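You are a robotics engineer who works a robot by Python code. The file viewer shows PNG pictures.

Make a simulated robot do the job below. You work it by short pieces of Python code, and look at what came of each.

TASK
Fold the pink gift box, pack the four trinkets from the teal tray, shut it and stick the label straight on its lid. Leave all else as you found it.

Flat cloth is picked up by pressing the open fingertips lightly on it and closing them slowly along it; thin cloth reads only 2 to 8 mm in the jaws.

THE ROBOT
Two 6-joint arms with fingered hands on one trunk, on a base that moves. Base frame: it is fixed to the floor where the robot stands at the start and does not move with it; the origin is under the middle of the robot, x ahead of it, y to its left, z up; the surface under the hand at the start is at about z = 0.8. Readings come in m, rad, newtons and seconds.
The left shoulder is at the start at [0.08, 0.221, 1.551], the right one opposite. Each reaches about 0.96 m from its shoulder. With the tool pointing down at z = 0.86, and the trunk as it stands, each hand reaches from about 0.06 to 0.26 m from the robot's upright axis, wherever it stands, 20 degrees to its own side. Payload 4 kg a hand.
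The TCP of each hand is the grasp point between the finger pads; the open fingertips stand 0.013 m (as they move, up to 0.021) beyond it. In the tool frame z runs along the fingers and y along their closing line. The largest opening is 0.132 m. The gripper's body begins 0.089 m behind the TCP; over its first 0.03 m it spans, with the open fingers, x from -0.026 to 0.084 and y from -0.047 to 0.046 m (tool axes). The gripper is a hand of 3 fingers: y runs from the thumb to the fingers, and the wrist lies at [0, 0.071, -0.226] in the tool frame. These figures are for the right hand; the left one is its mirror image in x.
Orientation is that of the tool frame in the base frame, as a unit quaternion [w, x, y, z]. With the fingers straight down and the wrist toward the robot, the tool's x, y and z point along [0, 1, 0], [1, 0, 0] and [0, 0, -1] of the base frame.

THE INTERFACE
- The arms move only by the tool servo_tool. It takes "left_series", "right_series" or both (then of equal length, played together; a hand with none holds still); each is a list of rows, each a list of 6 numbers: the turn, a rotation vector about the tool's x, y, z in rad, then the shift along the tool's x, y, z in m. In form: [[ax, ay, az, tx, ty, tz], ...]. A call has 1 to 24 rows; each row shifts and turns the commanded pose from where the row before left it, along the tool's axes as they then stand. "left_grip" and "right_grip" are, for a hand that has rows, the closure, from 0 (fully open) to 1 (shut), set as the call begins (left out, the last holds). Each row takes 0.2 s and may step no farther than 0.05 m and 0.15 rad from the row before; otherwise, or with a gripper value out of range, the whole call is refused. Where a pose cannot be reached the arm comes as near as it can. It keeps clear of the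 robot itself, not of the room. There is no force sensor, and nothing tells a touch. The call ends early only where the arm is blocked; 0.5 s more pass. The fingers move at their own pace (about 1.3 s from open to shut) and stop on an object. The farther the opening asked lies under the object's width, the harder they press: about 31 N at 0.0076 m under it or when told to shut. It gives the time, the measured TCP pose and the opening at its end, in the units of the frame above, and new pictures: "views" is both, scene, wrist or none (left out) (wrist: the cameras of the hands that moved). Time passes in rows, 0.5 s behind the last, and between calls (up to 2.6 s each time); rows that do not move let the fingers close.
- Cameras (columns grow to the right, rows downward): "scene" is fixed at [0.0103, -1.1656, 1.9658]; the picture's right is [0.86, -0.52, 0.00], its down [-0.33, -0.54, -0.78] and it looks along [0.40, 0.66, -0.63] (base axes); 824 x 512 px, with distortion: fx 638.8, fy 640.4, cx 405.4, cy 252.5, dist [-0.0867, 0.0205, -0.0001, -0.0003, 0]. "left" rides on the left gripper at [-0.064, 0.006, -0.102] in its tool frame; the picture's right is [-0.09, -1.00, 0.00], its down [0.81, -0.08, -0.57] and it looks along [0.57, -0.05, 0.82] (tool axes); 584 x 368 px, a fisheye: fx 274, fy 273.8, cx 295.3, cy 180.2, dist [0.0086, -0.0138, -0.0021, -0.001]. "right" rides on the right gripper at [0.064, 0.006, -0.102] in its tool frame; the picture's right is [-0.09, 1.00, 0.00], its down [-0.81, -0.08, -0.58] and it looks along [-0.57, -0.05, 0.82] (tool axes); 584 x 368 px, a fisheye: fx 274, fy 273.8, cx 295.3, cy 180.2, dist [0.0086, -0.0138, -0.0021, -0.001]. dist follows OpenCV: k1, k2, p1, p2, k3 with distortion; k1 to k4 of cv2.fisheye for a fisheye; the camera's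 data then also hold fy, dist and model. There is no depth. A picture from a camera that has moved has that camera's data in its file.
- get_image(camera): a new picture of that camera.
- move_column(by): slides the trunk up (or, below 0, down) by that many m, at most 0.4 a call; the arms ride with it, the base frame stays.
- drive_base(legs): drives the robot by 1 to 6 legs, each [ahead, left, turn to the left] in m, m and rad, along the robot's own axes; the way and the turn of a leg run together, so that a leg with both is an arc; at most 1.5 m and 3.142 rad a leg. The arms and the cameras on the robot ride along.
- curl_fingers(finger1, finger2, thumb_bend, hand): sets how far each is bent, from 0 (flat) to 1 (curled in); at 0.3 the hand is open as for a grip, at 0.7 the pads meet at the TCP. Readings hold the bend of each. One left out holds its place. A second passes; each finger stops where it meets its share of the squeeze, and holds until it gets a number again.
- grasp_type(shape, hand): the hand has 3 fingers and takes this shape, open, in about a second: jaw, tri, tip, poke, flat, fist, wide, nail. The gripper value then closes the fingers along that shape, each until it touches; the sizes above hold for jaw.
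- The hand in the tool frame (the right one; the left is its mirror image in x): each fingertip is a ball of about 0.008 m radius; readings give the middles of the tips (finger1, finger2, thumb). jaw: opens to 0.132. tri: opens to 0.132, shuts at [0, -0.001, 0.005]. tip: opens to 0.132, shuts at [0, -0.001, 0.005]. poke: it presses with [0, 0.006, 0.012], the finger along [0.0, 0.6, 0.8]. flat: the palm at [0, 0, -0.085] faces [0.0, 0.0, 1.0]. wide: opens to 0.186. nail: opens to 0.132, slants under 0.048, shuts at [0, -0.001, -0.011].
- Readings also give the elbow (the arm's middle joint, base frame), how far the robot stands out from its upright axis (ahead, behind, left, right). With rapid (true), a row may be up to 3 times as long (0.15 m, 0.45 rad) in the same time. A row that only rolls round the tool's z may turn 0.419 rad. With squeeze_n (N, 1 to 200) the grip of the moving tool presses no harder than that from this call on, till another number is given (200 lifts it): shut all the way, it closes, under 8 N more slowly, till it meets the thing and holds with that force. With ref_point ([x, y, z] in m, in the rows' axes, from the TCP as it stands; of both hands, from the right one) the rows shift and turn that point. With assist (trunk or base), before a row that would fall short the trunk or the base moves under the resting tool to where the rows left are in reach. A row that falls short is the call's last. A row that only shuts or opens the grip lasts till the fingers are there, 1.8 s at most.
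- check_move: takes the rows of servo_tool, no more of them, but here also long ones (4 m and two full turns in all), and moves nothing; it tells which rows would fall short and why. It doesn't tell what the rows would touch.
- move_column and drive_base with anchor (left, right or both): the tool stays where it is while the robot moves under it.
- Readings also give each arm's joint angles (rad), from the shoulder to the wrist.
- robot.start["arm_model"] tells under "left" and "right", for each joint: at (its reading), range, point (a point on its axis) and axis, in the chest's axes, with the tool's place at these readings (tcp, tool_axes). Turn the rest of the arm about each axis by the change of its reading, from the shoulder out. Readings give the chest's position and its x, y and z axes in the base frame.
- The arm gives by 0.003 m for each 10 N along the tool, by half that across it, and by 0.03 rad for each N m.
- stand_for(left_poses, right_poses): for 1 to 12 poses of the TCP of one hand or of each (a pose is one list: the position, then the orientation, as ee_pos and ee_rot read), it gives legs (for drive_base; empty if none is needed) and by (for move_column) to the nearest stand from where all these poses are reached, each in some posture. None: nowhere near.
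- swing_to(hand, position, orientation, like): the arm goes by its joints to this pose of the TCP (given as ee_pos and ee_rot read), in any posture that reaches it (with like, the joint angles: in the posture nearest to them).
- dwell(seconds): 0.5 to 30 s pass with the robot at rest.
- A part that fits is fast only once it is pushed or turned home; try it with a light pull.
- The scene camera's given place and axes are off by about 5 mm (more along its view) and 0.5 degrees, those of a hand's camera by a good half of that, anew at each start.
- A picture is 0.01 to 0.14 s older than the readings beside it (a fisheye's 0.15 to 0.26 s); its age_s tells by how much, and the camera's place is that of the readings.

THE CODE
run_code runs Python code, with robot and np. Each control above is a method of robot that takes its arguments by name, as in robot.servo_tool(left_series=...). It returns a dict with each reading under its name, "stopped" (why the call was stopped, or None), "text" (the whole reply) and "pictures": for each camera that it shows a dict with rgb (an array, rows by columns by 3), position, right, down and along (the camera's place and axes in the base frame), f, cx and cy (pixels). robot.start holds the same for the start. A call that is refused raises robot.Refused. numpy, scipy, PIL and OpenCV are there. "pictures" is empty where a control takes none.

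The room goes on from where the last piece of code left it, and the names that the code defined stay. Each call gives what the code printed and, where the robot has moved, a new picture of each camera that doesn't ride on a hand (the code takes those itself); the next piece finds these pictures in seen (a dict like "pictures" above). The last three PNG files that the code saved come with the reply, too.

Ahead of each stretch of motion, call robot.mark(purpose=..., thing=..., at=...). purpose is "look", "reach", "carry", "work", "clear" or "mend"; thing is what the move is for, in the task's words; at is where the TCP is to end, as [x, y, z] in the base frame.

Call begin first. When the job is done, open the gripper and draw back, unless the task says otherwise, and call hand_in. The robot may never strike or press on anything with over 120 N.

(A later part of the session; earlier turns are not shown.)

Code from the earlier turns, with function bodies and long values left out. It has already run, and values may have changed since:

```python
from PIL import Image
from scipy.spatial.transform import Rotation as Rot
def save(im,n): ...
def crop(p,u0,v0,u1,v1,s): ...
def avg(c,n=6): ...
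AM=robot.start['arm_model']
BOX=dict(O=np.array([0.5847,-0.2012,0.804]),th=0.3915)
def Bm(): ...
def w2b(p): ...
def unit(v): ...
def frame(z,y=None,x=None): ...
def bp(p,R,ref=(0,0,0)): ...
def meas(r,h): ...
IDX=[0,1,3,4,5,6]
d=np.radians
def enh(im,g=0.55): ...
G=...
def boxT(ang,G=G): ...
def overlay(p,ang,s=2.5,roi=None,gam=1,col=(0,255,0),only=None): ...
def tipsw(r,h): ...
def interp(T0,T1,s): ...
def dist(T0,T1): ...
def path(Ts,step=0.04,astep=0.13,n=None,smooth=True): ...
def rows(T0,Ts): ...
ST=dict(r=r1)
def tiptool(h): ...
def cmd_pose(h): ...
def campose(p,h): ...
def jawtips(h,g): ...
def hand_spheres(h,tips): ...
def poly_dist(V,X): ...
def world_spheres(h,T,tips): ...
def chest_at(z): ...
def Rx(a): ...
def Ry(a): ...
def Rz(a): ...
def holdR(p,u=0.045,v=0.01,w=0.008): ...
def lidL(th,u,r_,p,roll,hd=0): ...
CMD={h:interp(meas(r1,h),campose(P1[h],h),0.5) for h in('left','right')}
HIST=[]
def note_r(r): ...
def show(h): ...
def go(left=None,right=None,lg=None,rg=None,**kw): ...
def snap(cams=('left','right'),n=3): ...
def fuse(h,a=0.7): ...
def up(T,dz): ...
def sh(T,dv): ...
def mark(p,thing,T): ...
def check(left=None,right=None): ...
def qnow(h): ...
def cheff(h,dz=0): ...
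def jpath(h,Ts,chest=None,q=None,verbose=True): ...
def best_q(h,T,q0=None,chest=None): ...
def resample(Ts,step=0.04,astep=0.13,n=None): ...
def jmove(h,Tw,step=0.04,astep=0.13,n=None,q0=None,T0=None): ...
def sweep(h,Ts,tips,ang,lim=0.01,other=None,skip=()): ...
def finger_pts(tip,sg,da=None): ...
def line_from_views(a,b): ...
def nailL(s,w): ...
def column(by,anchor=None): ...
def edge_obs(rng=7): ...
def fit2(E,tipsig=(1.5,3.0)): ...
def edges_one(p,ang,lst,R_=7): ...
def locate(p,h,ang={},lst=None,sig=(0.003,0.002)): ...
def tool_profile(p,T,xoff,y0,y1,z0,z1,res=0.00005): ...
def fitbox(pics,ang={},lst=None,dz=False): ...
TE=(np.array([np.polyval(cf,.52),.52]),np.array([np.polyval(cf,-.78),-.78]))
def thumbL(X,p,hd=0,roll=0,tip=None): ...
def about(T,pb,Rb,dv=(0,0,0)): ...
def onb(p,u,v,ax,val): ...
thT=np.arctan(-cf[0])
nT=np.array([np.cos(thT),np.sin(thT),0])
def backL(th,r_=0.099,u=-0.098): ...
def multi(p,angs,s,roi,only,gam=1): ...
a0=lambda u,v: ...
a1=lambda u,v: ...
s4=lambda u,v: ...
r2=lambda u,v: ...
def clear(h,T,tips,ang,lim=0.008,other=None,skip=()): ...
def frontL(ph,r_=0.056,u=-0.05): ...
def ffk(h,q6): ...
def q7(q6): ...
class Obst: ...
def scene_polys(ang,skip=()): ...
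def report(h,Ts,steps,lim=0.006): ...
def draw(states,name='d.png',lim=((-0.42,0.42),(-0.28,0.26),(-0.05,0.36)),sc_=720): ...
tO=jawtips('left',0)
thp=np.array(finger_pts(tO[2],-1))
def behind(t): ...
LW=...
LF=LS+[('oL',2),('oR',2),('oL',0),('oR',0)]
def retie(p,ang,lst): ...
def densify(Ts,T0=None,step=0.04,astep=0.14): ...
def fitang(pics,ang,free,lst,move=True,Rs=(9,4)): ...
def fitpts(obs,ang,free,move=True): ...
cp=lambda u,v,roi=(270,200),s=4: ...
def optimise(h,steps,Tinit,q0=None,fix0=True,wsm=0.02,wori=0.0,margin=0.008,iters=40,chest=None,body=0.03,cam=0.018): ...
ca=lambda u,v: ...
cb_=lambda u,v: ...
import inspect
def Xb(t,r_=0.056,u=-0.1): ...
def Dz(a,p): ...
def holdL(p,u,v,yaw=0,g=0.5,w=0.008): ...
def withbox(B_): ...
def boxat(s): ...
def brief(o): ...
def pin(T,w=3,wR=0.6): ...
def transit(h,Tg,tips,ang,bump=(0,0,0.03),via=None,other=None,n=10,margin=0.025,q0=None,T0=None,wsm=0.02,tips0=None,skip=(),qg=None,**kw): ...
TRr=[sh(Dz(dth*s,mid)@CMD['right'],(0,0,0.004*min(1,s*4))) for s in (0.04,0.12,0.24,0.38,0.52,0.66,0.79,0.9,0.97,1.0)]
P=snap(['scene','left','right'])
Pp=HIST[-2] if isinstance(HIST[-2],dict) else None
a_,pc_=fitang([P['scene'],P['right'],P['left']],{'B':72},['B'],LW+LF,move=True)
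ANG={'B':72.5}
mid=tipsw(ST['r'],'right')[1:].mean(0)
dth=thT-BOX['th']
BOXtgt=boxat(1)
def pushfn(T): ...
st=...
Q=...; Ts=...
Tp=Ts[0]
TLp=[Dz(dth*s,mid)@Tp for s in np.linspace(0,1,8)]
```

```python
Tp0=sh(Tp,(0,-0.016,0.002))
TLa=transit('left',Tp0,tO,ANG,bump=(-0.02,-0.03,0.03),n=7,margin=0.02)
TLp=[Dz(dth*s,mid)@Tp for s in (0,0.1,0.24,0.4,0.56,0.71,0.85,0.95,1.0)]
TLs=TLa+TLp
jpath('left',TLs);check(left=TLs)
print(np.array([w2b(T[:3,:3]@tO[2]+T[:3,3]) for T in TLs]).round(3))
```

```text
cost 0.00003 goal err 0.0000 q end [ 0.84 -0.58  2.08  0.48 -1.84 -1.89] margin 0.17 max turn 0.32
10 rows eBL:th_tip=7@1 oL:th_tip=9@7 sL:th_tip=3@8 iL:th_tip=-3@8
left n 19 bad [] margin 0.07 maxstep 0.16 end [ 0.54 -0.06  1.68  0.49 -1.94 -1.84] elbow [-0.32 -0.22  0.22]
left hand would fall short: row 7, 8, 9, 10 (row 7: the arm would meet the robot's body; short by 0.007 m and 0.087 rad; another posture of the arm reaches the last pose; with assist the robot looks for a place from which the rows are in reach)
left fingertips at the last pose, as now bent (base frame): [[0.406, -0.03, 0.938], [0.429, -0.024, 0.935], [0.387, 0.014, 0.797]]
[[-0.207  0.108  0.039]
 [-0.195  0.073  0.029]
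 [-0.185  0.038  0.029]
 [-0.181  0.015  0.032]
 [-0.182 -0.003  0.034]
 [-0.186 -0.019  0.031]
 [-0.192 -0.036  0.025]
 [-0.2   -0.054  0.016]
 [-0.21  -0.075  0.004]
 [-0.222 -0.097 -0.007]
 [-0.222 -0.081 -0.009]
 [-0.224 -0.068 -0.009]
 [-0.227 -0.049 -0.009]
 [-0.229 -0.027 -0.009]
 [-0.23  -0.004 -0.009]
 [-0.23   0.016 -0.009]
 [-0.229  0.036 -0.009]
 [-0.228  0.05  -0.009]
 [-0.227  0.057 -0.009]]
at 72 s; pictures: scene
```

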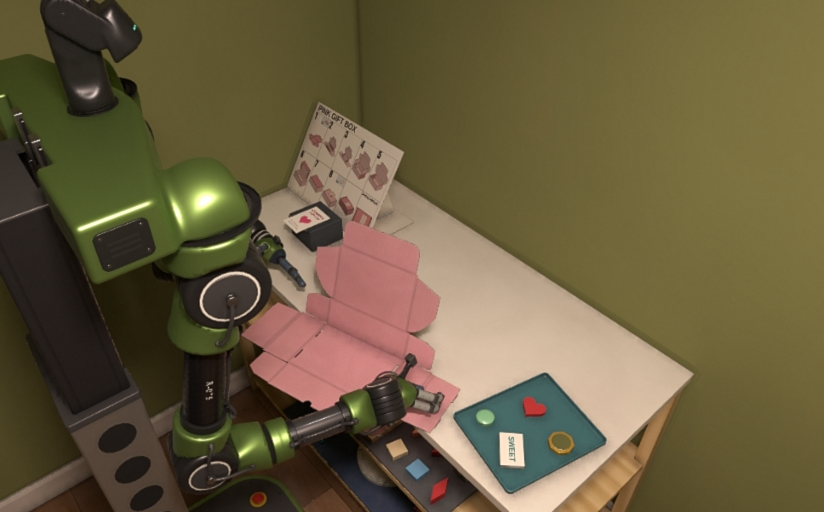

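```python
src=inspect.getsource(optimise)
src=src.replace("out.append([max(0,0.62-q6[2])*0.1,","out.append([max(0,Q2MIN-q6[1])*0.1,max(0,0.62-q6[2])*0.1,")
Q2MIN=-0.3
OPT_SRC=src
exec(src)
st=[dict(tips=tO,ang=ANG,goals=[(tO[2],np.array([-0.222,-0.0725-0.009,-0.009]),2)],fn=pushfn,touch={('th','iL'):-0.002,('th','oL'):0.003})]
Ts,Q=optimise('left',st,[Tp],fix0=True,wsm=0.003,margin=0.012)
Tp=Ts[0];print((Bm().T@Tp[:3,:3]).round(2),w2b(thp@Tp[:3,:3].T+Tp[:3,3]).round(3),brief(clear('left',Tp,tO,ANG,0.02)))
Tp1=sh(Tp,(0,-0.016,0.034));Tp0=sh(Tp,(0,-0.016,0.004))
TLa=transit('left',Tp1,tO,ANG,bump=(-0.02,-0.01,0.02),n=7,margin=0.022)
TLp=[Dz(dth*s,mid)@Tp for s in (0,0.1,0.24,0.4,0.56,0.71,0.85,0.95,1.0)]
TLs=TLa+[Tp0]+TLp
jpath('left',TLs);check(left=TLs)
print(np.array([w2b(T[:3,:3]@tO[2]+T[:3,3]) for T in TLs]).round(3))
for s in (0.5,1):
    with withbox(boxat(s)): print(brief(clear('left',Dz(dth*s,mid)@Tp,tO,ANG,0.02)))
```

```text
cost 0.00014 goal err 0.0005 q end [ 0.69 -0.42  1.96  0.51 -1.89 -2.42] margin 0.12 max turn 0.00
[[ 0.48  0.17  0.86]
 [ 0.86 -0.28 -0.43]
 [ 0.17  0.95 -0.28]] [[-0.299 -0.051  0.06 ]
 [-0.267 -0.063  0.024]
 [-0.242 -0.072  0.004]
 [-0.222 -0.081 -0.009]] sL:th_tip=16@None iL:th_2=-6@None
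cost 0.00028 goal err 0.0007 q end [ 0.72 -0.47  2.09  0.52 -1.97 -2.4 ] margin 0.03 max turn 0.24
8 rows iL:th_tip=13@6
left n 18 bad [] margin 0.03 maxstep 0.20 end [ 0.47  0.05  1.54  0.49 -1.97 -2.48] elbow [-0.32 -0.17  0.22]
left hand would fall short: row 8 (row 8: the arm would meet the robot's body; short by 0.028 m and 0.07 rad; another posture of the arm reaches the last pose; with assist the robot looks for a place from which the rows are in reach)
left fingertips at the last pose, as now bent (base frame): [[0.339, -0.014, 0.935], [0.361, -0.022, 0.939], [0.387, 0.013, 0.796]]
[[-0.216  0.128  0.045]
 [-0.22   0.138  0.037]
 [-0.226  0.135  0.034]
 [-0.231  0.105  0.033]
 [-0.232  0.056  0.028]
 [-0.231  0.005  0.023]
 [-0.227 -0.046  0.021]
 [-0.222 -0.097  0.025]
 [-0.222 -0.097 -0.005]
 [-0.222 -0.081 -0.009]
 [-0.224 -0.067 -0.009]
 [-0.227 -0.048 -0.009]
 [-0.229 -0.026 -0.009]
 [-0.23  -0.004 -0.009]
 [-0.23   0.017 -0.009]
 [-0.229  0.036 -0.009]
 [-0.228  0.05  -0.009]
 [-0.227  0.057 -0.009]]
sL:th_tip=16@None iL:th_2=-6@None
sL:th_tip=16@None iL:th_2=-6@None table:th_1=11@None
at 72 s; pictures: scene
```

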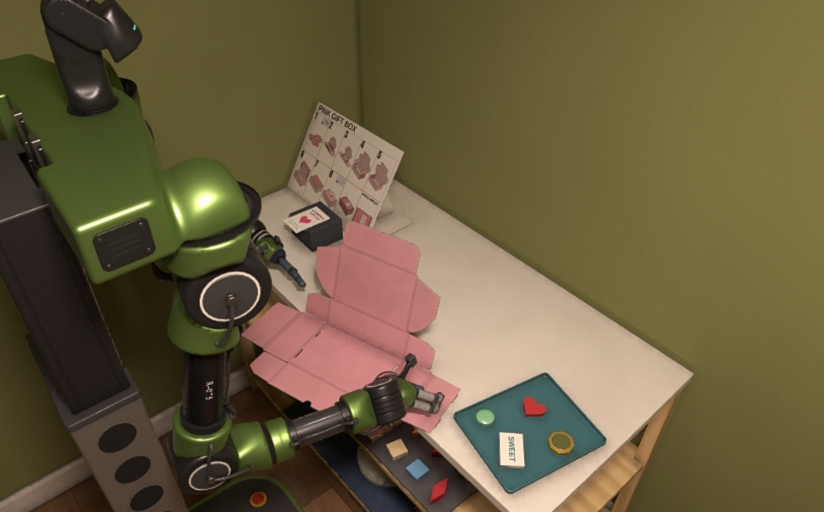

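```python
for j in range(7): print(j,np.round(AM['left']['point'][j],3),np.round(AM['left']['axis'][j],2),AM['left']['at'][j])
for q in ([0.69,-0.42,1.96,0.51,-1.89,-2.42],[0.72,-0.47,2.09,0.52,-1.97,-2.4],[0.79,-0.54,2.05,0.49,-1.83,-1.85],[0.2,-0.36,1.88,0.84,-1.13,0.67]):
    T,el=ffk('left',np.array(q));print(q,el.round(3),(T@[0,0.071,-0.226,1]).round(3))
print(Q2MIN,[np.round(q[IDX],2) for q in jpath('left',TLs)[0][5:11]])
```

```text
0 [0.074 0.223 0.104] [-0.  0.  1.] -0.26721
1 [0.074 0.223 0.   ] [-0.26 -0.96  0.  ] 1.30114
2 [ 0.179  0.194 -0.029] [0. 0. 0.] 0.0
3 [ 0.433  0.124 -0.062] [-0.26 -0.96  0.  ] 0.01274
4 [ 0.526  0.099 -0.126] [-0.93  0.26  0.25] 0.18588
5 [ 0.743  0.039 -0.184] [-0.21 -0.96  0.18] -1.98653
6 [ 0.698  0.039 -0.238] [0.64 0.   0.77] 0.28274
[0.69, -0.42, 1.96, 0.51, -1.89, -2.42] [-0.016  0.147 -0.358] [ 0.247  0.364 -0.405  1.   ]
[0.72, -0.47, 2.09, 0.52, -1.97, -2.4] [-0.027  0.133 -0.352] [ 0.232  0.359 -0.372  1.   ]
[0.79, -0.54, 2.05, 0.49, -1.83, -1.85] [-0.037  0.108 -0.341] [ 0.202  0.349 -0.399  1.   ]
[0.2, -0.36, 1.88, 0.84, -1.13, 0.67] [-0.019  0.203 -0.364] [ 0.314  0.271 -0.418  1.   ]
left n 18 bad [] margin 0.03 maxstep 0.20 end [ 0.47  0.05  1.54  0.49 -1.97 -2.48] elbow [-0.32 -0.17  0.22]
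-0.3 [array([ 0.71, -0.31,  1.97,  0.64, -1.83, -2.46]), array([ 0.72, -0.39,  2.04,  0.58, -1.9 , -2.43]), array([ 0.72, -0.47,  2.1 ,  0.52, -1.98, -2.4 ]), array([ 0.72, -0.46,  2.  ,  0.5 , -1.9 , -2.45]), array([ 0.69, -0.42,  1.96,  0.51, -1.89, -2.42]), array([ 0.66, -0.37,  1.93,  0.51, -1.91, -2.42])]
at 72 s; pictures: none, as the robot has not moved
```

```python
src=OPT_SRC.replace("max(0,Q2MIN-q6[1])*0.1,","max(0,0.165-abs(el[1])-max(0,el[0]-0.08))*0.5,")
OPT_SRC=src;exec(src)
SG={'left':-1,'right':1}
def ppt(ang,n,u,v,off=-0.0105): return (boxT(ang)[1][n]@np.r_[u,v,off,1])[:3]
def outside(ang,n,pts_,mg=0.009,sgn=-1):
    Tn=boxT(ang)[1][n];nn=Tn[:3,2]*sgn;o=Tn[:3,3]-0.001*Tn[:3,2]
    return lambda T:np.maximum(0,mg-(pts_@T[:3,:3].T+T[:3,3]-o)@nn)
def holdB(h,p=64,u=0.075,v=0.036,yaw=5,g=0.5,w=0.008):
    s=SG[h];t=jawtips(h,g);R=Rz(s*yaw)@frame([0,np.cos(d(p)),-np.sin(d(p))],y=[s,0,0])
    lo=t[1];th=t[2];dl=R@(lo-th);ax_=unit(np.cross(dl,[0,0,1]));R=Rot.from_rotvec(-ax_*np.arcsin(dl[2]/np.linalg.norm(dl))).as_matrix()@R
    return bp([s*u,v,w],R,(lo+th)/2),t
def stepsF(h,ang,other,phs=(0,12,27,44,62,80,98,114,127,138),u=0.065):
    s=SG[h];t=jawtips(h,0);st=[];Ti=[]
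    for ph in phs:
        a=dict(ang,F=ph);X=ppt(a,'F',s*u,-G['b']-0.056)
        st.append(dict(tips=t,ang=a,other=other,goals=[(t[2],X,2)],fn=outside(a,'F',thp[:3],0.0115),touch={('th_tip','F'):0,('th_2','F'):0,('th_1','F'):0.002,('th','eF'):0.003}))
        p=np.interp(ph,[0,138],[-18,25]);Ti.append(bp(X,Rz(s*45)@frame([0,np.cos(d(p)),-np.sin(d(p))],y=[0,0,1]),t[2]))
    return st,Ti
def stepsE(h,ang,other,m,phs=(0,22,45,68,90,112,134,150,163),se=0.052,rho=0.047):
    s=SG[h];t=jawtips(h,0);st=[];Ti=[];n='e'+m+h[0].upper();f=-1 if m=='F' else 1
    for ph in phs:
        a=dict(ang);a[n]=ph;X=ppt(a,n,s*(G['ae']+se),f*(G['b']+rho))
        st.append(dict(tips=t,ang=a,other=other,goals=[(t[2],X,2)],touch={('th_tip',n):0,('th_2',n):0,('th_1',n):0.002}))
        yw=np.interp(ph,[0,163],[60,95] if m=='F' else [100,45]);p=30
        Ti.append(bp(X,Rz(s*yw)@frame([0,np.cos(d(p)),-np.sin(d(p))],y=[0,0,1]),t[2]))
    return st,Ti
def solve(h,st,Ti,chest=None,q0=None,fix0=False,wsm=0.008,**kw):
    ch=cheff(h) if chest is None else chest
    if q0 is None: q0=np.array([0.3,0,0,1.6,0.8,-1.6,-2.0])*(1 if h=='left' else np.array([-1,1,1,1,-1,1,-1]))
    Ts,Q=optimise(h,st,Ti,q0=q0,fix0=fix0,wsm=wsm,chest=ch,**kw)
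    print('   ',brief(report(h,Ts,st,0.008)));return Ts,Q
with withbox(BOXtgt):
    TH,tH=holdB('right');oth=('right',TH,tH)
    for dv_ in (0,-0.08):
        ch=sh(cheff('left'),(0,dv_,0));print('--- stand',dv_)
        q=best_q('right',TH,qnow('right'),sh(cheff('right'),(0,dv_,0)));print('hold',q[IDX].round(2))
        st,Ti=stepsF('left',ANG,oth);TsF,QF=solve('left',st,Ti,ch);print(QF[[0,4,-1]].round(2))
        A2=dict(ANG,F=69)
        st2,Ti=stepsE('left',A2,oth,'F');TsE,QE=solve('left',st2,Ti,ch);print(QE[[0,4,-1]].round(2))
        st3,Ti=stepsE('left',dict(A2,eFL=88),oth,'B');TsE2,QE2=solve('left',st3,Ti,ch);print(QE2[[0,4,-1]].round(2))
    draw([(s_['ang'],[('left',T,tO),oth]) for s_,T in ((st[0],TsF[0]),(st[-1],TsF[-1]),(st2[-1],TsE[-1]),(st3[0],TsE2[0]),(st3[-1],TsE2[-1]))],sc_=600)
```

```text
--- stand 0
hold [-0.26 -0.09  1.8   0.62 -1.26  1.47]
cost 0.00000 goal err 0.0001 q end [ 0.05 -0.55  2.04  0.77 -0.97 -0.82] margin 0.41 max turn 0.08
    F:th_2=2@0
[[ 0.28 -0.64  1.49  1.81 -0.99 -1.77]
 [ 0.22 -0.74  1.91  1.34 -0.9  -1.26]
 [ 0.05 -0.55  2.04  0.77 -0.97 -0.82]]
cost 0.00000 goal err 0.0000 q end [ 0.02 -0.3   2.12  0.47 -1.65 -1.3 ] margin 0.21 max turn 0.06
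    eFL:th_2=0@0
[[ 0.12 -0.35  2.23  0.19 -1.8  -1.28]
 [ 0.08 -0.29  2.19  0.31 -1.66 -1.28]
 [ 0.02 -0.3   2.12  0.47 -1.65 -1.3 ]]
cost 0.00000 goal err 0.0001 q end [-0.04  0.01  1.84  0.38 -1.62 -0.85] margin 0.18 max turn 0.17
    eBL:th_2=-1@0 wL:knob=8@0
[[ 0.12  0.29  1.53  0.27 -1.77 -2.  ]
 [ 0.1   0.06  1.85  0.37 -1.82 -1.34]
 [-0.04  0.01  1.84  0.38 -1.62 -0.85]]
--- stand -0.08
hold [-0.22  0.12  1.57  0.64 -1.26  1.42]
cost 0.00000 goal err 0.0001 q end [ 0.16 -0.3   1.76  1.03 -1.09 -0.96] margin 0.71 max turn 0.06
    F:th_2=2@0
[[ 0.3  -0.41  1.39  1.61 -1.13 -1.51]
 [ 0.3  -0.43  1.67  1.4  -1.17 -1.25]
 [ 0.16 -0.3   1.76  1.03 -1.09 -0.96]]
cost 0.00000 goal err 0.0000 q end [ 0.02 -0.03  1.87  0.47 -1.73 -1.39] margin 0.18 max turn 0.06
    eFL:th_2=0@0
[[ 0.16 -0.12  2.02  0.27 -1.83 -1.31]
 [ 0.09 -0.03  1.95  0.35 -1.72 -1.33]
 [ 0.02 -0.03  1.87  0.47 -1.73 -1.39]]
cost 0.00000 goal err 0.0001 q end [-0.07  0.22  1.61  0.3  -1.59 -0.85] margin 0.18 max turn 0.18
    eBL:th_2=-1@0 wL:knob=8@0 lid:f2_tip=8@8
[[ 0.09  0.53  1.16  0.23 -1.67 -1.94]
 [ 0.08  0.32  1.51  0.35 -1.83 -1.27]
 [-0.07  0.22  1.61  0.3  -1.59 -0.85]]
at 72 s; pictures: d.png
```

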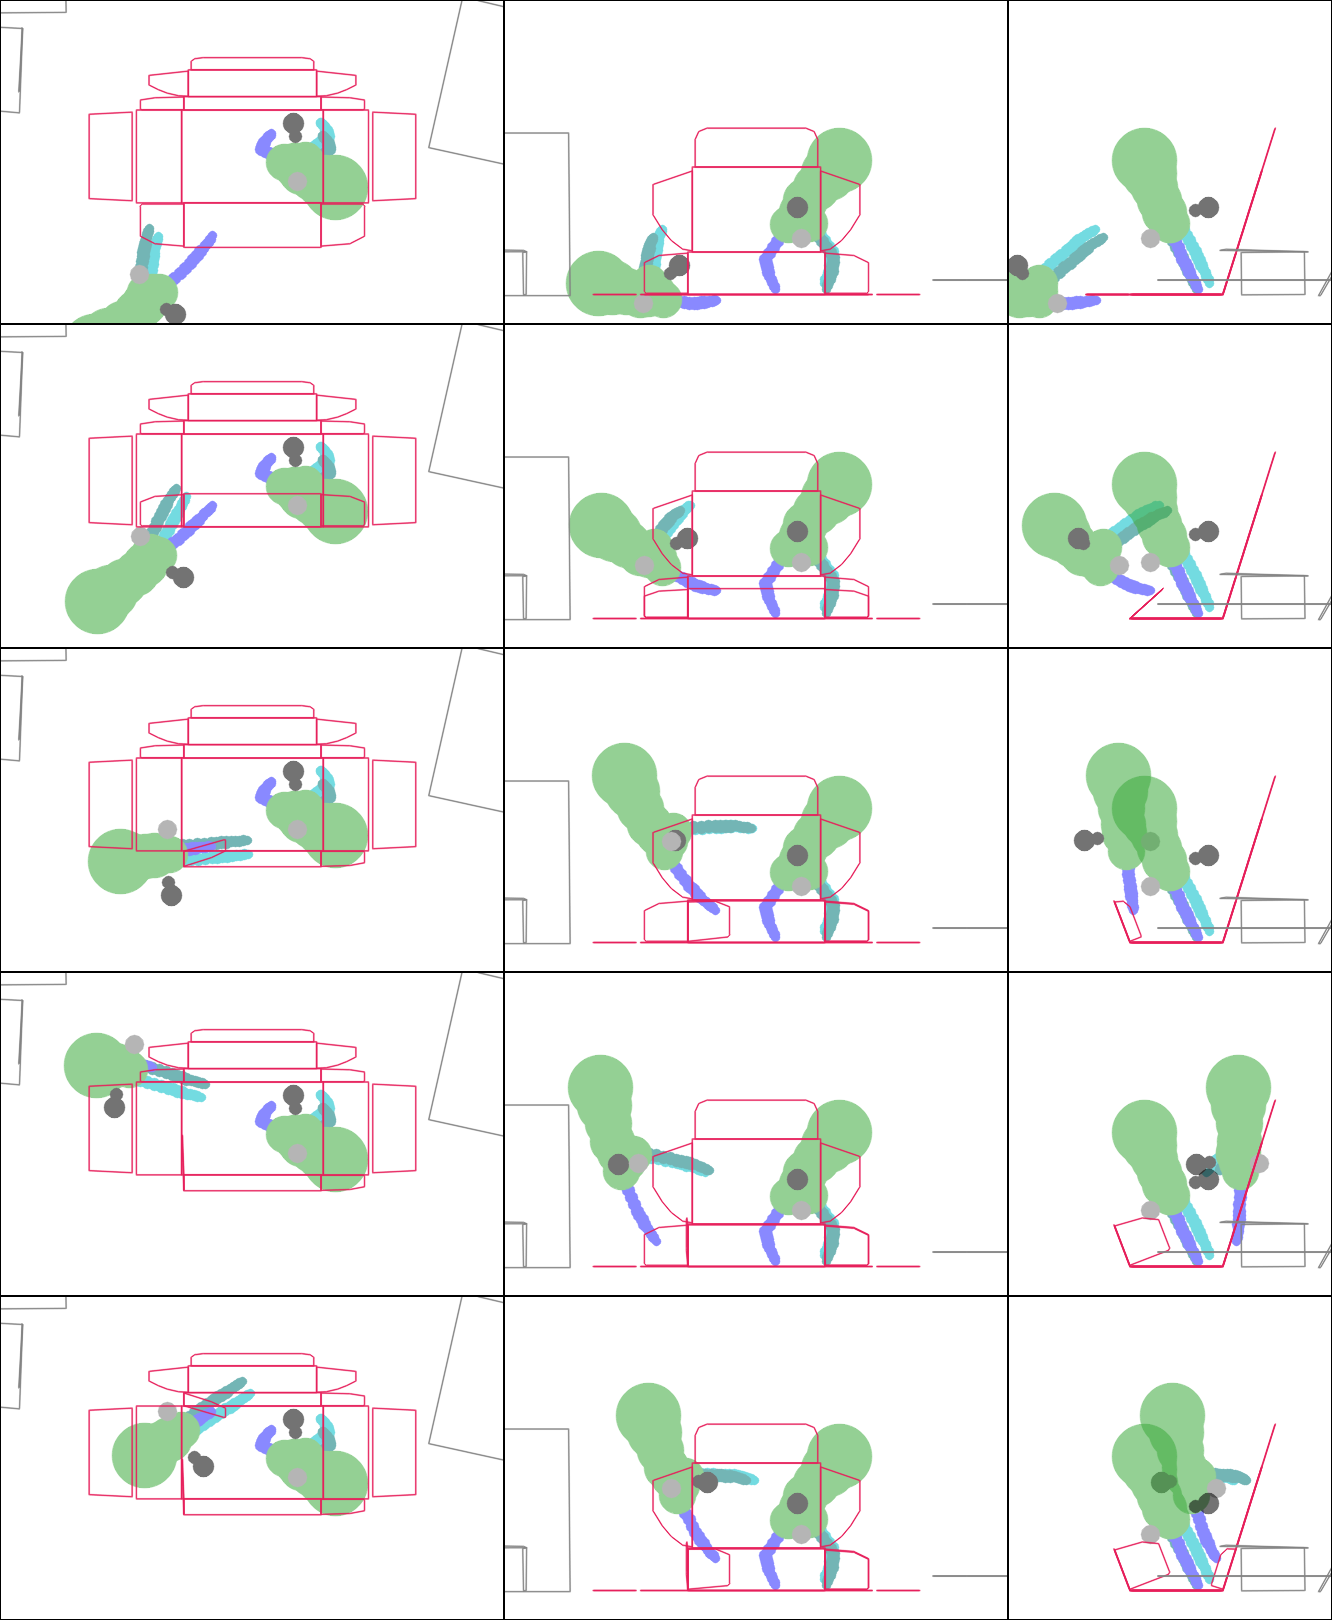

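```python
def g_of(D): return float(np.clip((0.149-D)/0.132,0,1))
def stepsS(h,ang,other,rB=0.052,rA=0.045):
    s=SG[h];k=h[0].upper();st=[];Ti=[];o,sn,i_='o'+k,'s'+k,'i'+k
    fp=lambda t:np.array(finger_pts(t[2],-1))
    for sg,vv,D in ((0,-0.066,.149),(14,-0.064,.149),(30,-0.056,.149),(48,-0.045,.149),(66,-0.035,.149),(80,-0.027,.149),(90,-0.02,.149)):
        t=jawtips(h,g_of(D));a=dict(ang);a[o]=sg;X=ppt(a,o,s*(G['a']+rB),vv)
        st.append(dict(tips=t,ang=a,other=other,goals=[(t[2],X,np.array([2,2 if sg<20 else 0.5,2]))],fn=outside(a,o,fp(t)[1:3],0.009),touch={('th_tip',o):-0.001,('th_2',o):-0.001,('th_1',o):0.002,('th',i_):0.002}))
        Ti.append(bp(X,Rz(s*np.interp(sg,[0,90],[10,35]))@frame([0,np.cos(d(-10+sg/4)),-np.sin(d(-10+sg/4))],y=[s*0.2,0,1]),t[2]))
    for A,D,vv in ((0,.075,-0.015),(22,.075,-0.012),(45,.075,-0.01),(68,.075,-0.008),(90,.072,-0.005),(112,.063,-0.005),(135,.054,-0.005),(158,.04,-0.005),(180,.027,-0.005)):
        t=jawtips(h,g_of(D));a=dict(ang);a[o]=90;a[sn]=A/2;a[i_]=A/2
        XB=ppt(a,o,s*(G['a']+rB-0.005*(A>100)),vv);Tn=boxT(a)[1][i_];fm=t[:2].mean(0)
        def fn(T,Tn=Tn,t=t,s=s,A=A):
            loc=(t[:2]@T[:3,:3].T+T[:3,3]-Tn[:3,3])@Tn[:3,:3]
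            return np.r_[(loc[:,2].max()+0.0105)*2,(loc[0,2]-loc[1,2])*(0.1+(A>130)*0.6),(loc[:,0].mean()*s-G['s2']-rA)*0.3,np.maximum(0,np.abs(loc[:,1])-0.035)]
        st.append(dict(tips=t,ang=a,other=other,goals=[(t[2],XB,np.array([2,0.2,0.5]))],fn=fn,touch={('th_tip',o):-0.001,('th_2',o):-0.001,('th_1',o):0.002,('th',i_):0.002,('f1_tip',i_):-0.001,('f2_tip',i_):-0.001,('f1_2',i_):-0.001,('f2_2',i_):-0.001,('f',o):0,('f1_tip','e'):0,('f2_tip','e'):0,('f1_2','e'):0,('f2_2','e'):0,('th_tip','e'):0,('th_2','e'):0}))
        XA=ppt(a,i_,s*(G['s2']+rA),vv);y=unit(XA-XB);zz=np.cross(y,[0,1,0])*-s;zz=zz*np.sign(-zz[2]+(-s*zz[0]))
        pf=np.interp(A,[0,180],[45,60]);Ti.append(bp(XB,frame(np.cos(d(pf))*np.array([0,1,0])+np.sin(d(pf))*zz,y=y),t[2]))
    return st,Ti
A3=dict(ANG,F=69,eFL=89,eBL=89)
with withbox(BOXtgt):
    for dv_ in (0,-0.08):
        ch=sh(cheff('left'),(0,dv_,0));print('--- stand',dv_)
        st4,Ti=stepsS('left',A3,oth);TsS,QS=solve('left',st4,Ti,ch,wsm=0.006);print(QS.round(2))
    draw([(st4[i]['ang'],[('left',TsS[i],st4[i]['tips']),oth]) for i in (0,6,7,11,15)],sc_=600)
```

```text
--- stand 0
cost 0.00005 goal err 0.0034 q end [-0.64 -0.12  1.83 -0.97 -1.83 -0.86] margin 0.18 max turn 0.29
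    oL:th_2=2@0 table:th_tip=5@1 sL:th_1=4@3 iL:f1_tip=2@7 eFL:th_tip=5@6
[[ 0.29 -0.65  1.63  1.85 -0.58 -1.65]
 [ 0.28 -0.69  1.77  1.51 -0.5  -1.53]
 [ 0.28 -0.7   1.92  1.04 -0.56 -1.28]
 [ 0.3  -0.64  2.06  0.72 -0.87 -0.99]
 [ 0.29 -0.54  2.1   0.65 -1.13 -0.83]
 [ 0.29 -0.47  2.09  0.68 -1.26 -0.78]
 [ 0.32 -0.44  2.04  0.76 -1.27 -0.87]
 [ 0.32 -0.44  1.92  0.81 -1.19 -1.05]
 [ 0.26 -0.43  1.97  0.65 -1.14 -1.16]
 [ 0.11 -0.42  2.07  0.35 -1.16 -1.06]
 [-0.07 -0.39  2.13  0.02 -1.25 -0.92]
 [-0.25 -0.33  2.13 -0.26 -1.4  -0.85]
 [-0.36 -0.25  2.08 -0.42 -1.61 -0.8 ]
 [-0.46 -0.15  1.98 -0.59 -1.8  -0.8 ]
 [-0.55 -0.13  1.91 -0.78 -1.83 -0.82]
 [-0.64 -0.12  1.83 -0.97 -1.83 -0.86]]
--- stand -0.08
cost 0.00003 goal err 0.0032 q end [-0.48  0.16  1.57 -0.91 -1.83 -1.11] margin 0.18 max turn 0.29
    oL:th_2=2@0 table:th_tip=5@1 sL:th_1=6@3 eFL:th_tip=5@6 iL:f1_tip=2@7 eBL:f2_tip=8@15
[[ 0.2  -0.48  1.58  1.66 -0.49 -1.45]
 [ 0.25 -0.49  1.69  1.33 -0.57 -1.25]
 [ 0.28 -0.47  1.81  1.   -0.73 -0.99]
 [ 0.28 -0.42  1.89  0.82 -0.92 -0.83]
 [ 0.26 -0.35  1.92  0.76 -1.08 -0.75]
 [ 0.26 -0.29  1.9   0.76 -1.17 -0.74]
 [ 0.26 -0.25  1.87  0.8  -1.21 -0.79]
 [ 0.23 -0.22  1.78  0.74 -1.21 -0.88]
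 [ 0.19 -0.19  1.82  0.58 -1.24 -1.02]
 [ 0.11 -0.16  1.88  0.35 -1.32 -1.08]
 [-0.   -0.1   1.91  0.1  -1.44 -1.1 ]
 [-0.13 -0.02  1.89 -0.15 -1.58 -1.12]
 [-0.22  0.06  1.82 -0.32 -1.73 -1.1 ]
 [-0.32  0.13  1.72 -0.53 -1.83 -1.1 ]
 [-0.4   0.14  1.65 -0.72 -1.83 -1.11]
 [-0.48  0.16  1.57 -0.91 -1.83 -1.11]]
at 72 s; pictures: d.png
```

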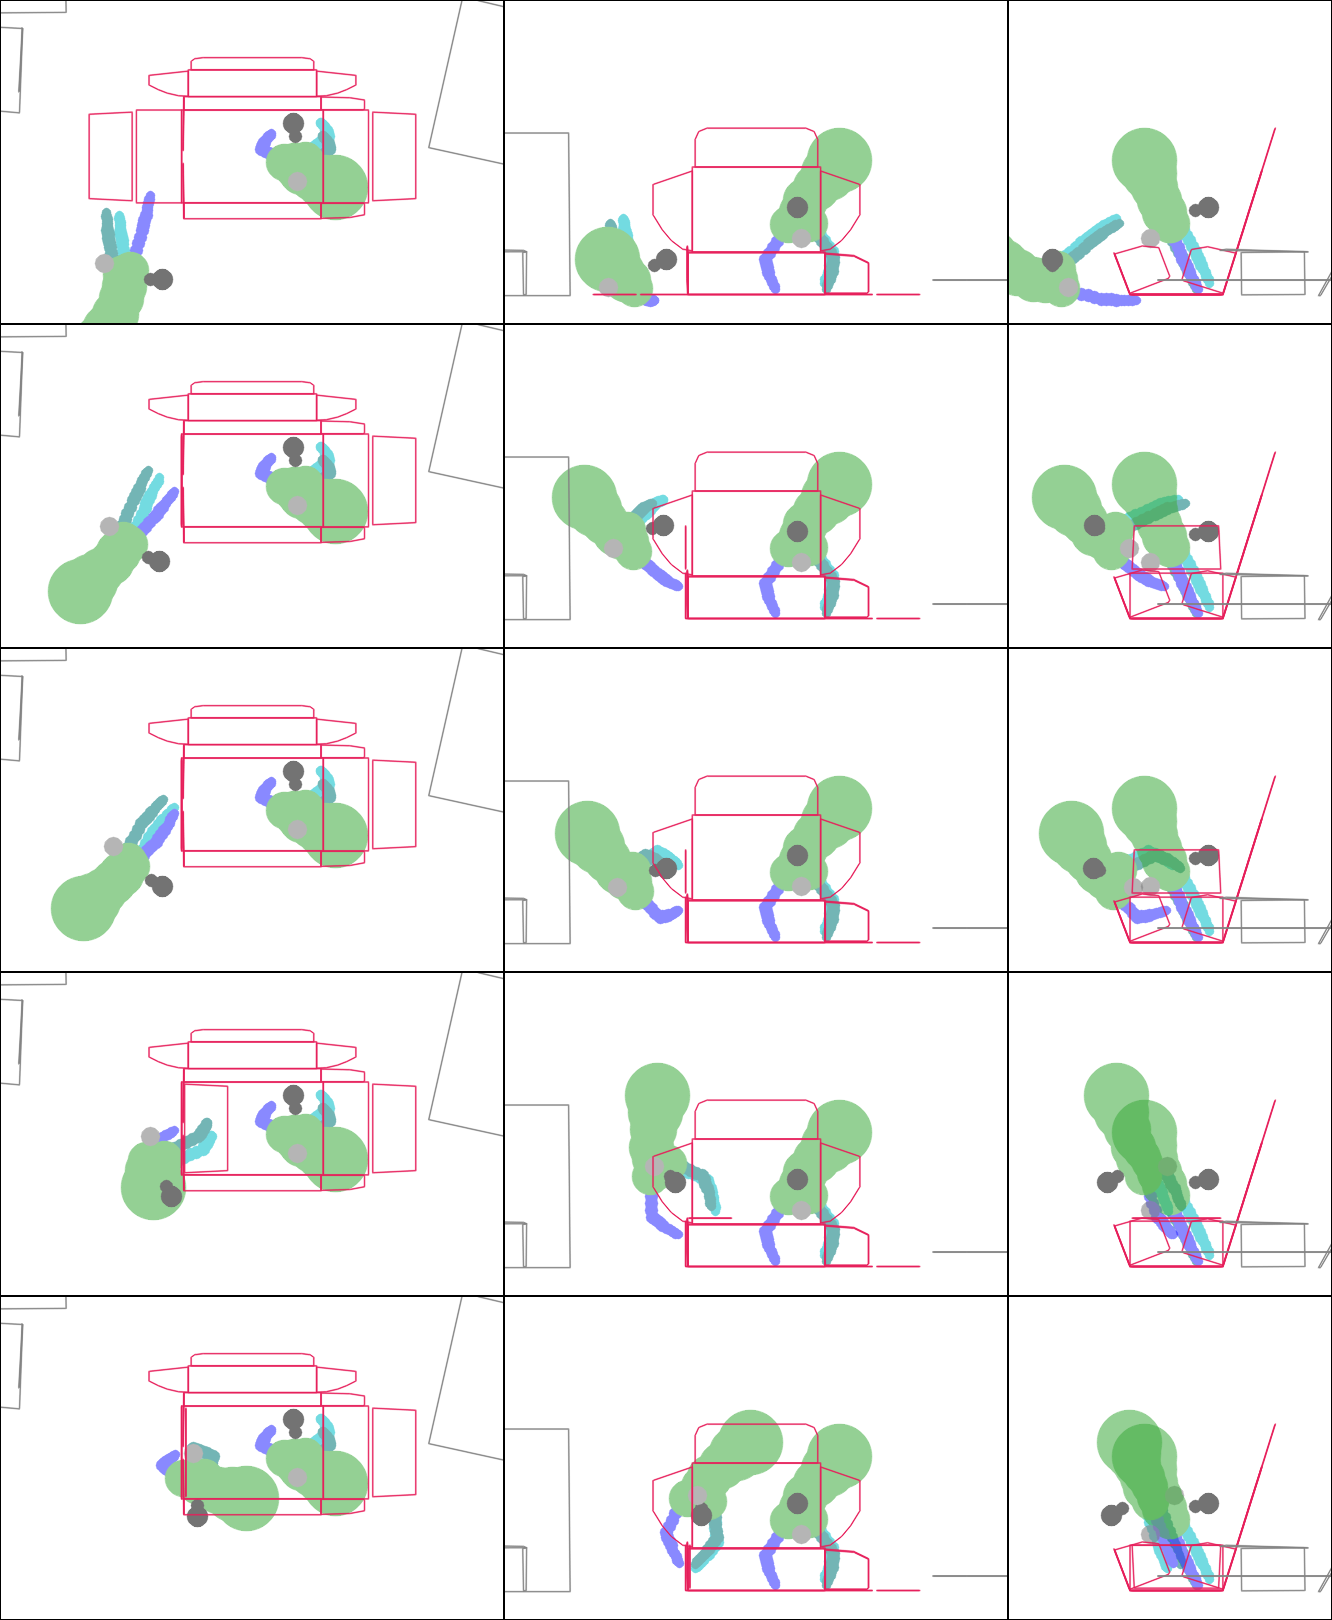

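```python
print(brief(sweep('left',[sh(CMD['left'],np.array([-0.32,-0.947,0])*s) for s in np.linspace(0,0.08,5)],tO,ANG,0.03)))
r0=ST['r'];ML0,MR0=meas(r0,'left'),meas(r0,'right')
Tl_=CMD['left'].copy();Tl_[:3,3]-=0.08*np.array([np.cos(0.132),np.sin(0.132),0])
mark('mend','pink gift box: make room to push the blank back',Tl_)
r=robot.drive_base(legs=[[-0.08,0,0]],anchor='right');note_r(r)
print(r['text'])
ML1,MR1=meas(r,'left'),meas(r,'right')
print('right moved',(MR1[:3,3]-MR0[:3,3])@Bm()*1000,np.degrees(dist(MR0,MR1)[1]))
CMD['left']=ML1@np.linalg.inv(ML0)@CMD['left'];fuse('left',1.0)
show('right')
```

```text
eBL:th_tip=27@0
t: 74.7
left_ee_pos: [0.3099, 0.04, 0.913]
left_ee_rot: [0.728, 0.56, -0.311, 0.242]
left_finger_gap: 0.1317
left_shape: jaw
left_bend: [0.3, 0.3, 0.3]
left_fingertips: [[-0.0128, 0.0742, 0.0049], [0.0123, 0.0739, 0.0054], [-0.0008, -0.0753, 0.0045]]
left_joint angles: [0.702, 0.206, 0.0, 1.112, 1.126, -1.957, -2.85]
left_elbow: [0.0857, 0.038, 1.044]
right_ee_pos: [0.5441, -0.4135, 0.821]
right_ee_rot: [0.043, 0.901, 0.138, 0.408]
right_finger_gap: 0.0364
right_shape: jaw
right_bend: [0.59, 0.58, 0.59]
right_fingertips: [[0.0122, 0.0266, 0.0056], [-0.0128, 0.0267, 0.006], [-0.0001, -0.0274, 0.0041]]
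right_joint angles: [0.15, -0.15, 0.0, 1.707, 0.806, -1.122, 0.75]
right_elbow: [0.0489, -0.486, 1.0241]
trunk travel left (down, up): [-0.655, 0.185]
robot x, y, heading: [-0.0423, -0.2757, 0.131]
stands out: [0.589, 0.29, 0.558, 0.334]
chest position: [-0.0406, -0.2755, 1.4031]
chest axes: [[0.9911, 0.1332, 0.0002], [-0.1332, 0.9911, -0.0011], [-0.0003, 0.0011, 1.0]]
right moved [1.1614 0.9854 0.1   ] 0.3940534373727986
fuse left [-1.5 -1.9 -0.7]
right t 74.7 tcp [0.2236 0.0062 0.0151] err mm [-2.5 -1.   6.9] deg [0.3 0.5 0.4] gap 0.0364 q [ 0.15 -0.15  1.71  0.81 -1.12  0.75] 
   tips tool [[12.2, 26.6, 5.6], [-12.8, 26.7, 6.0], [-0.1, -27.4, 4.1]] box [[250.9, 12.2, 25.2], [250.5, -4.8, 6.9], [198.7, 15.4, 7.0]]
at 75 s; pictures: scene
```

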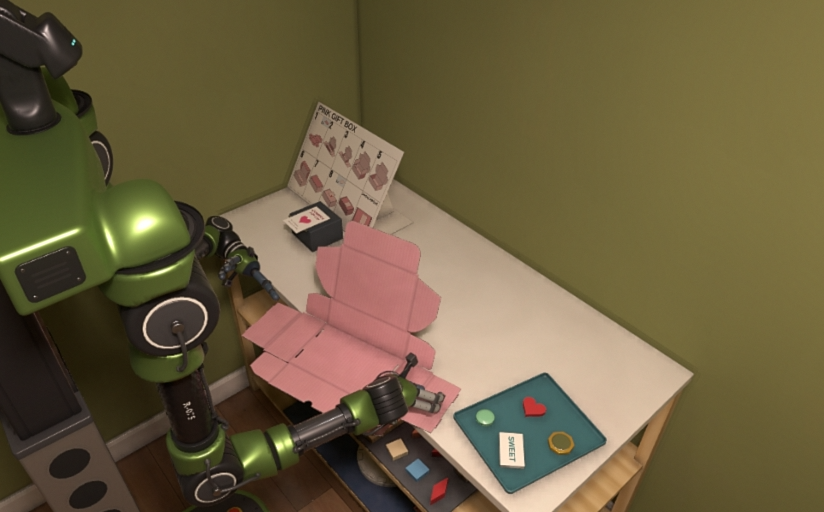

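```python
P=snap(['scene','left','right'])
a_,pc_=fitang([P['scene'],P['right'],P['left']],{'B':72},['B'],LW+LF,move=True)
BOXnow=dict(O=BOX['O'].copy(),th=float(BOX['th']))
mid=tipsw(ST['r'],'right')[1:].mean(0);dth=thT-BOX['th'];BOXtgt=boxat(1)
with withbox(BOXtgt): print(BOXtgt,'edge',w2b([np.r_[t,0.8] for t in TE]).round(3))
st=[dict(tips=tO,ang=ANG,goals=[(tO[2],np.array([-0.222,-0.0725-0.009,-0.009]),2)],fn=pushfn,touch={('th','iL'):-0.002,('th','oL'):0.003})]
Ts,Q=optimise('left',st,[bp([-0.222,-0.082,-0.009],frame([0.9,0,-0.4],y=[0,0,1]),tO[2])],fix0=True,wsm=0.002,margin=0.012)
Tp=Ts[0];print((Bm().T@Tp[:3,:3]).round(2),w2b(thp@Tp[:3,:3].T+Tp[:3,3]).round(3),brief(clear('left',Tp,tO,ANG,0.02)))
Tp1=sh(Tp,(0,-0.016,0.034));Tp0=sh(Tp,(0,-0.016,0.004))
TLa=transit('left',Tp1,tO,ANG,bump=(-0.0,-0.01,0.01),n=6,margin=0.022)
TLp=[Dz(dth*s,mid)@Tp for s in (0,0.1,0.24,0.4,0.56,0.71,0.85,0.95,1.0)]
TLs=TLa+[Tp0]+TLp
jpath('left',TLs);check(left=TLs)
print(np.array([w2b(T[:3,:3]@tO[2]+T[:3,3]) for T in TLs]).round(3))
for s in (0.5,1):
    with withbox(boxat(s)): print(brief(clear('left',Dz(dth*s,mid)@Tp,tO,ANG,0.02)))
```

```text
box [ 0.4395 -0.2162  0.8059] 26.89 {'B': 71.8} [208, 36, 152]
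{'O': array([ 0.5057, -0.1938,  0.8059]), 'th': np.float64(0.15649740454890115)} edge [[-0.731 -0.054 -0.006]
 [ 0.585 -0.054 -0.006]]
cost 0.00000 goal err 0.0000 q end [ 0.56 -0.39  1.97  0.55 -1.71 -1.72] margin 0.30 max turn 0.00
[[-0.02  0.3   0.95]
 [ 1.    0.04  0.01]
 [-0.04  0.95 -0.3 ]] [[-0.302 -0.081  0.063]
 [-0.269 -0.081  0.026]
 [-0.244 -0.082  0.005]
 [-0.222 -0.081 -0.009]] sL:th_tip=17@None iL:th_2=0@None
cost 0.00004 goal err 0.0002 q end [ 0.57 -0.44  2.1   0.56 -1.79 -1.69] margin 0.18 max turn 0.23
9 rows iL:th_tip=17@7
left n 19 bad [] margin 0.13 maxstep 0.15 end [ 0.44  0.12  1.48  0.52 -1.83 -1.88] elbow [-0.35 -0.22  0.23]
left hand would fall short: row 9 (row 9: the arm would meet the robot's body; short by 0.005 m and 0.035 rad; another posture of the arm reaches the last pose; with assist the robot looks for a place from which the rows are in reach)
left fingertips at the last pose, as now bent (base frame): [[0.391, -0.033, 0.939], [0.415, -0.029, 0.938], [0.39, 0.014, 0.797]]
[[-0.234  0.042  0.045]
 [-0.225  0.041  0.037]
 [-0.218  0.032  0.032]
 [-0.211  0.015  0.031]
 [-0.207 -0.006  0.031]
 [-0.207 -0.028  0.029]
 [-0.209 -0.052  0.026]
 [-0.214 -0.075  0.025]
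 [-0.222 -0.097  0.025]
 [-0.222 -0.097 -0.005]
 [-0.222 -0.081 -0.009]
 [-0.224 -0.067 -0.009]
 [-0.227 -0.048 -0.009]
 [-0.229 -0.025 -0.009]
 [-0.23  -0.002 -0.009]
 [-0.23   0.019 -0.009]
 [-0.229  0.039 -0.009]
 [-0.227  0.053 -0.009]
 [-0.226  0.06  -0.009]]
sL:th_tip=17@None iL:th_2=0@None
sL:th_tip=17@None iL:th_2=0@None table:th_2=19@None
at 75 s; pictures: scene
```

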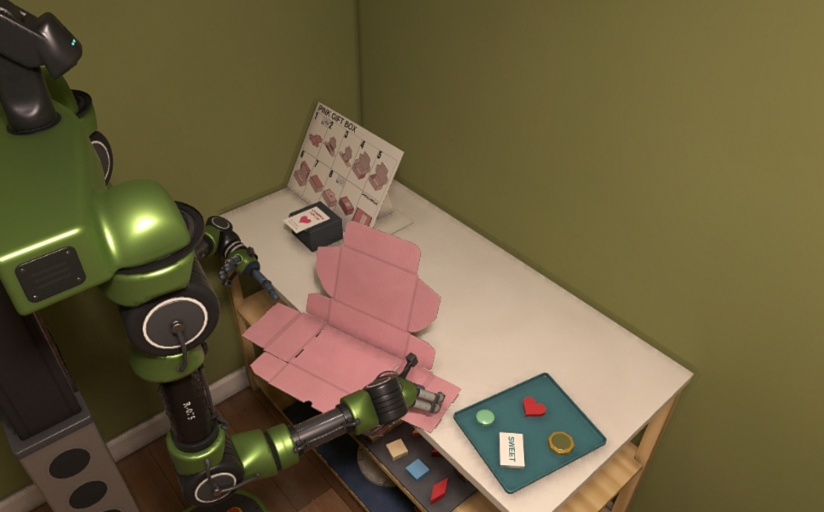

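```python
tipb=lambda T,t: w2b(T[:3,:3]@t+T[:3,3])
Tp1=about(Tp,tipb(Tp,tO[2]),Rx(-9),(0,-0.014,0.030));Tp0=about(Tp,tipb(Tp,tO[2]),Rx(-4),(0,-0.015,0.004))
TLa=transit('left',Tp1,tO,ANG,bump=(-0.0,-0.01,0.01),n=6,margin=0.02)
def shw(T,dw): T=T.copy();T[:3,3]+=dw;return T
ss=(0,0.1,0.24,0.4,0.56,0.71,0.85,0.95,1.0)
TLp=[shw(Dz(dth*s,mid)@Tp,-0.007*s*nT) for s in ss]
TLs=TLa+[Tp0]+TLp
TRs_=[CMD['right']]*(len(TLa)-1)+[sh(CMD['right'],(0,0,0.0012)),sh(CMD['right'],(0,0,0.0025))]+[shw(sh(CMD['right'],(0,0,0.0025)),-0.007*s*nT) for s in ss]
print(len(TLs),len(TRs_))
ck=robot.check_move(left_series=rows(CMD['left'],TLs),right_series=rows(CMD['right'],TRs_))['text'];print(ck)
if 'every row is in reach' in ck:
    mark('mend','pink gift box: push the blank back onto the table',TLs[-1])
    r=go(left=TLs,right=TRs_)
    BOX.update(BOXtgt);BOX['O']=BOX['O']-0.007*nT
    P=snap(['scene','left','right'])
    save(np.hstack([overlay(P['scene'],ANG,3,(230,200,480,440)),overlay(P['right'],ANG,720/368)]),'o.png')
    save(overlay(P['left'],ANG,2),'l.png')
```

```text
cost 0.00006 goal err 0.0003 q end [ 0.54 -0.35  2.02  0.55 -1.91 -1.57] margin 0.10 max turn 0.26
10 rows iL:th_tip=13@8
20 20
every row is in reach
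left fingertips at the last pose, as now bent (base frame): [[0.384, -0.034, 0.939], [0.408, -0.03, 0.938], [0.383, 0.013, 0.797]]
right fingertips at the last pose, as now bent (base frame): [[0.556, -0.436, 0.834], [0.542, -0.444, 0.816], [0.537, -0.389, 0.816]]
left t 80.0 tcp [-0.2113  0.0493  0.0639] err mm [-1.7 -1.1  0.3] deg [-0.1 -0.  -0. ] gap 0.1317 q [ 0.46  0.1   1.5   0.52 -1.84 -1.89] 
   tips tool [[-12.8, 74.2, 4.9], [12.3, 73.9, 5.4], [-0.8, -75.3, 4.5]] box [[-188.1, 31.8, 133.5], [-180.6, 55.8, 132.1], [-230.1, 51.2, -9.2]]
right t 80.0 tcp [ 0.2222 -0.0009  0.0175] err mm [-1.5  0.7  6.8] deg [0.3 0.5 0.5] gap 0.0377 q [ 0.15 -0.17  1.74  0.8  -1.13  0.75] 
   tips tool [[12.2, 26.6, 5.6], [-12.8, 26.7, 6.0], [-0.1, -28.0, 3.5]] box [[249.6, 4.9, 27.6], [249.1, -12.0, 9.3], [196.6, 8.2, 9.7]]
at 80 s; pictures: scene, o.png, l.png
```

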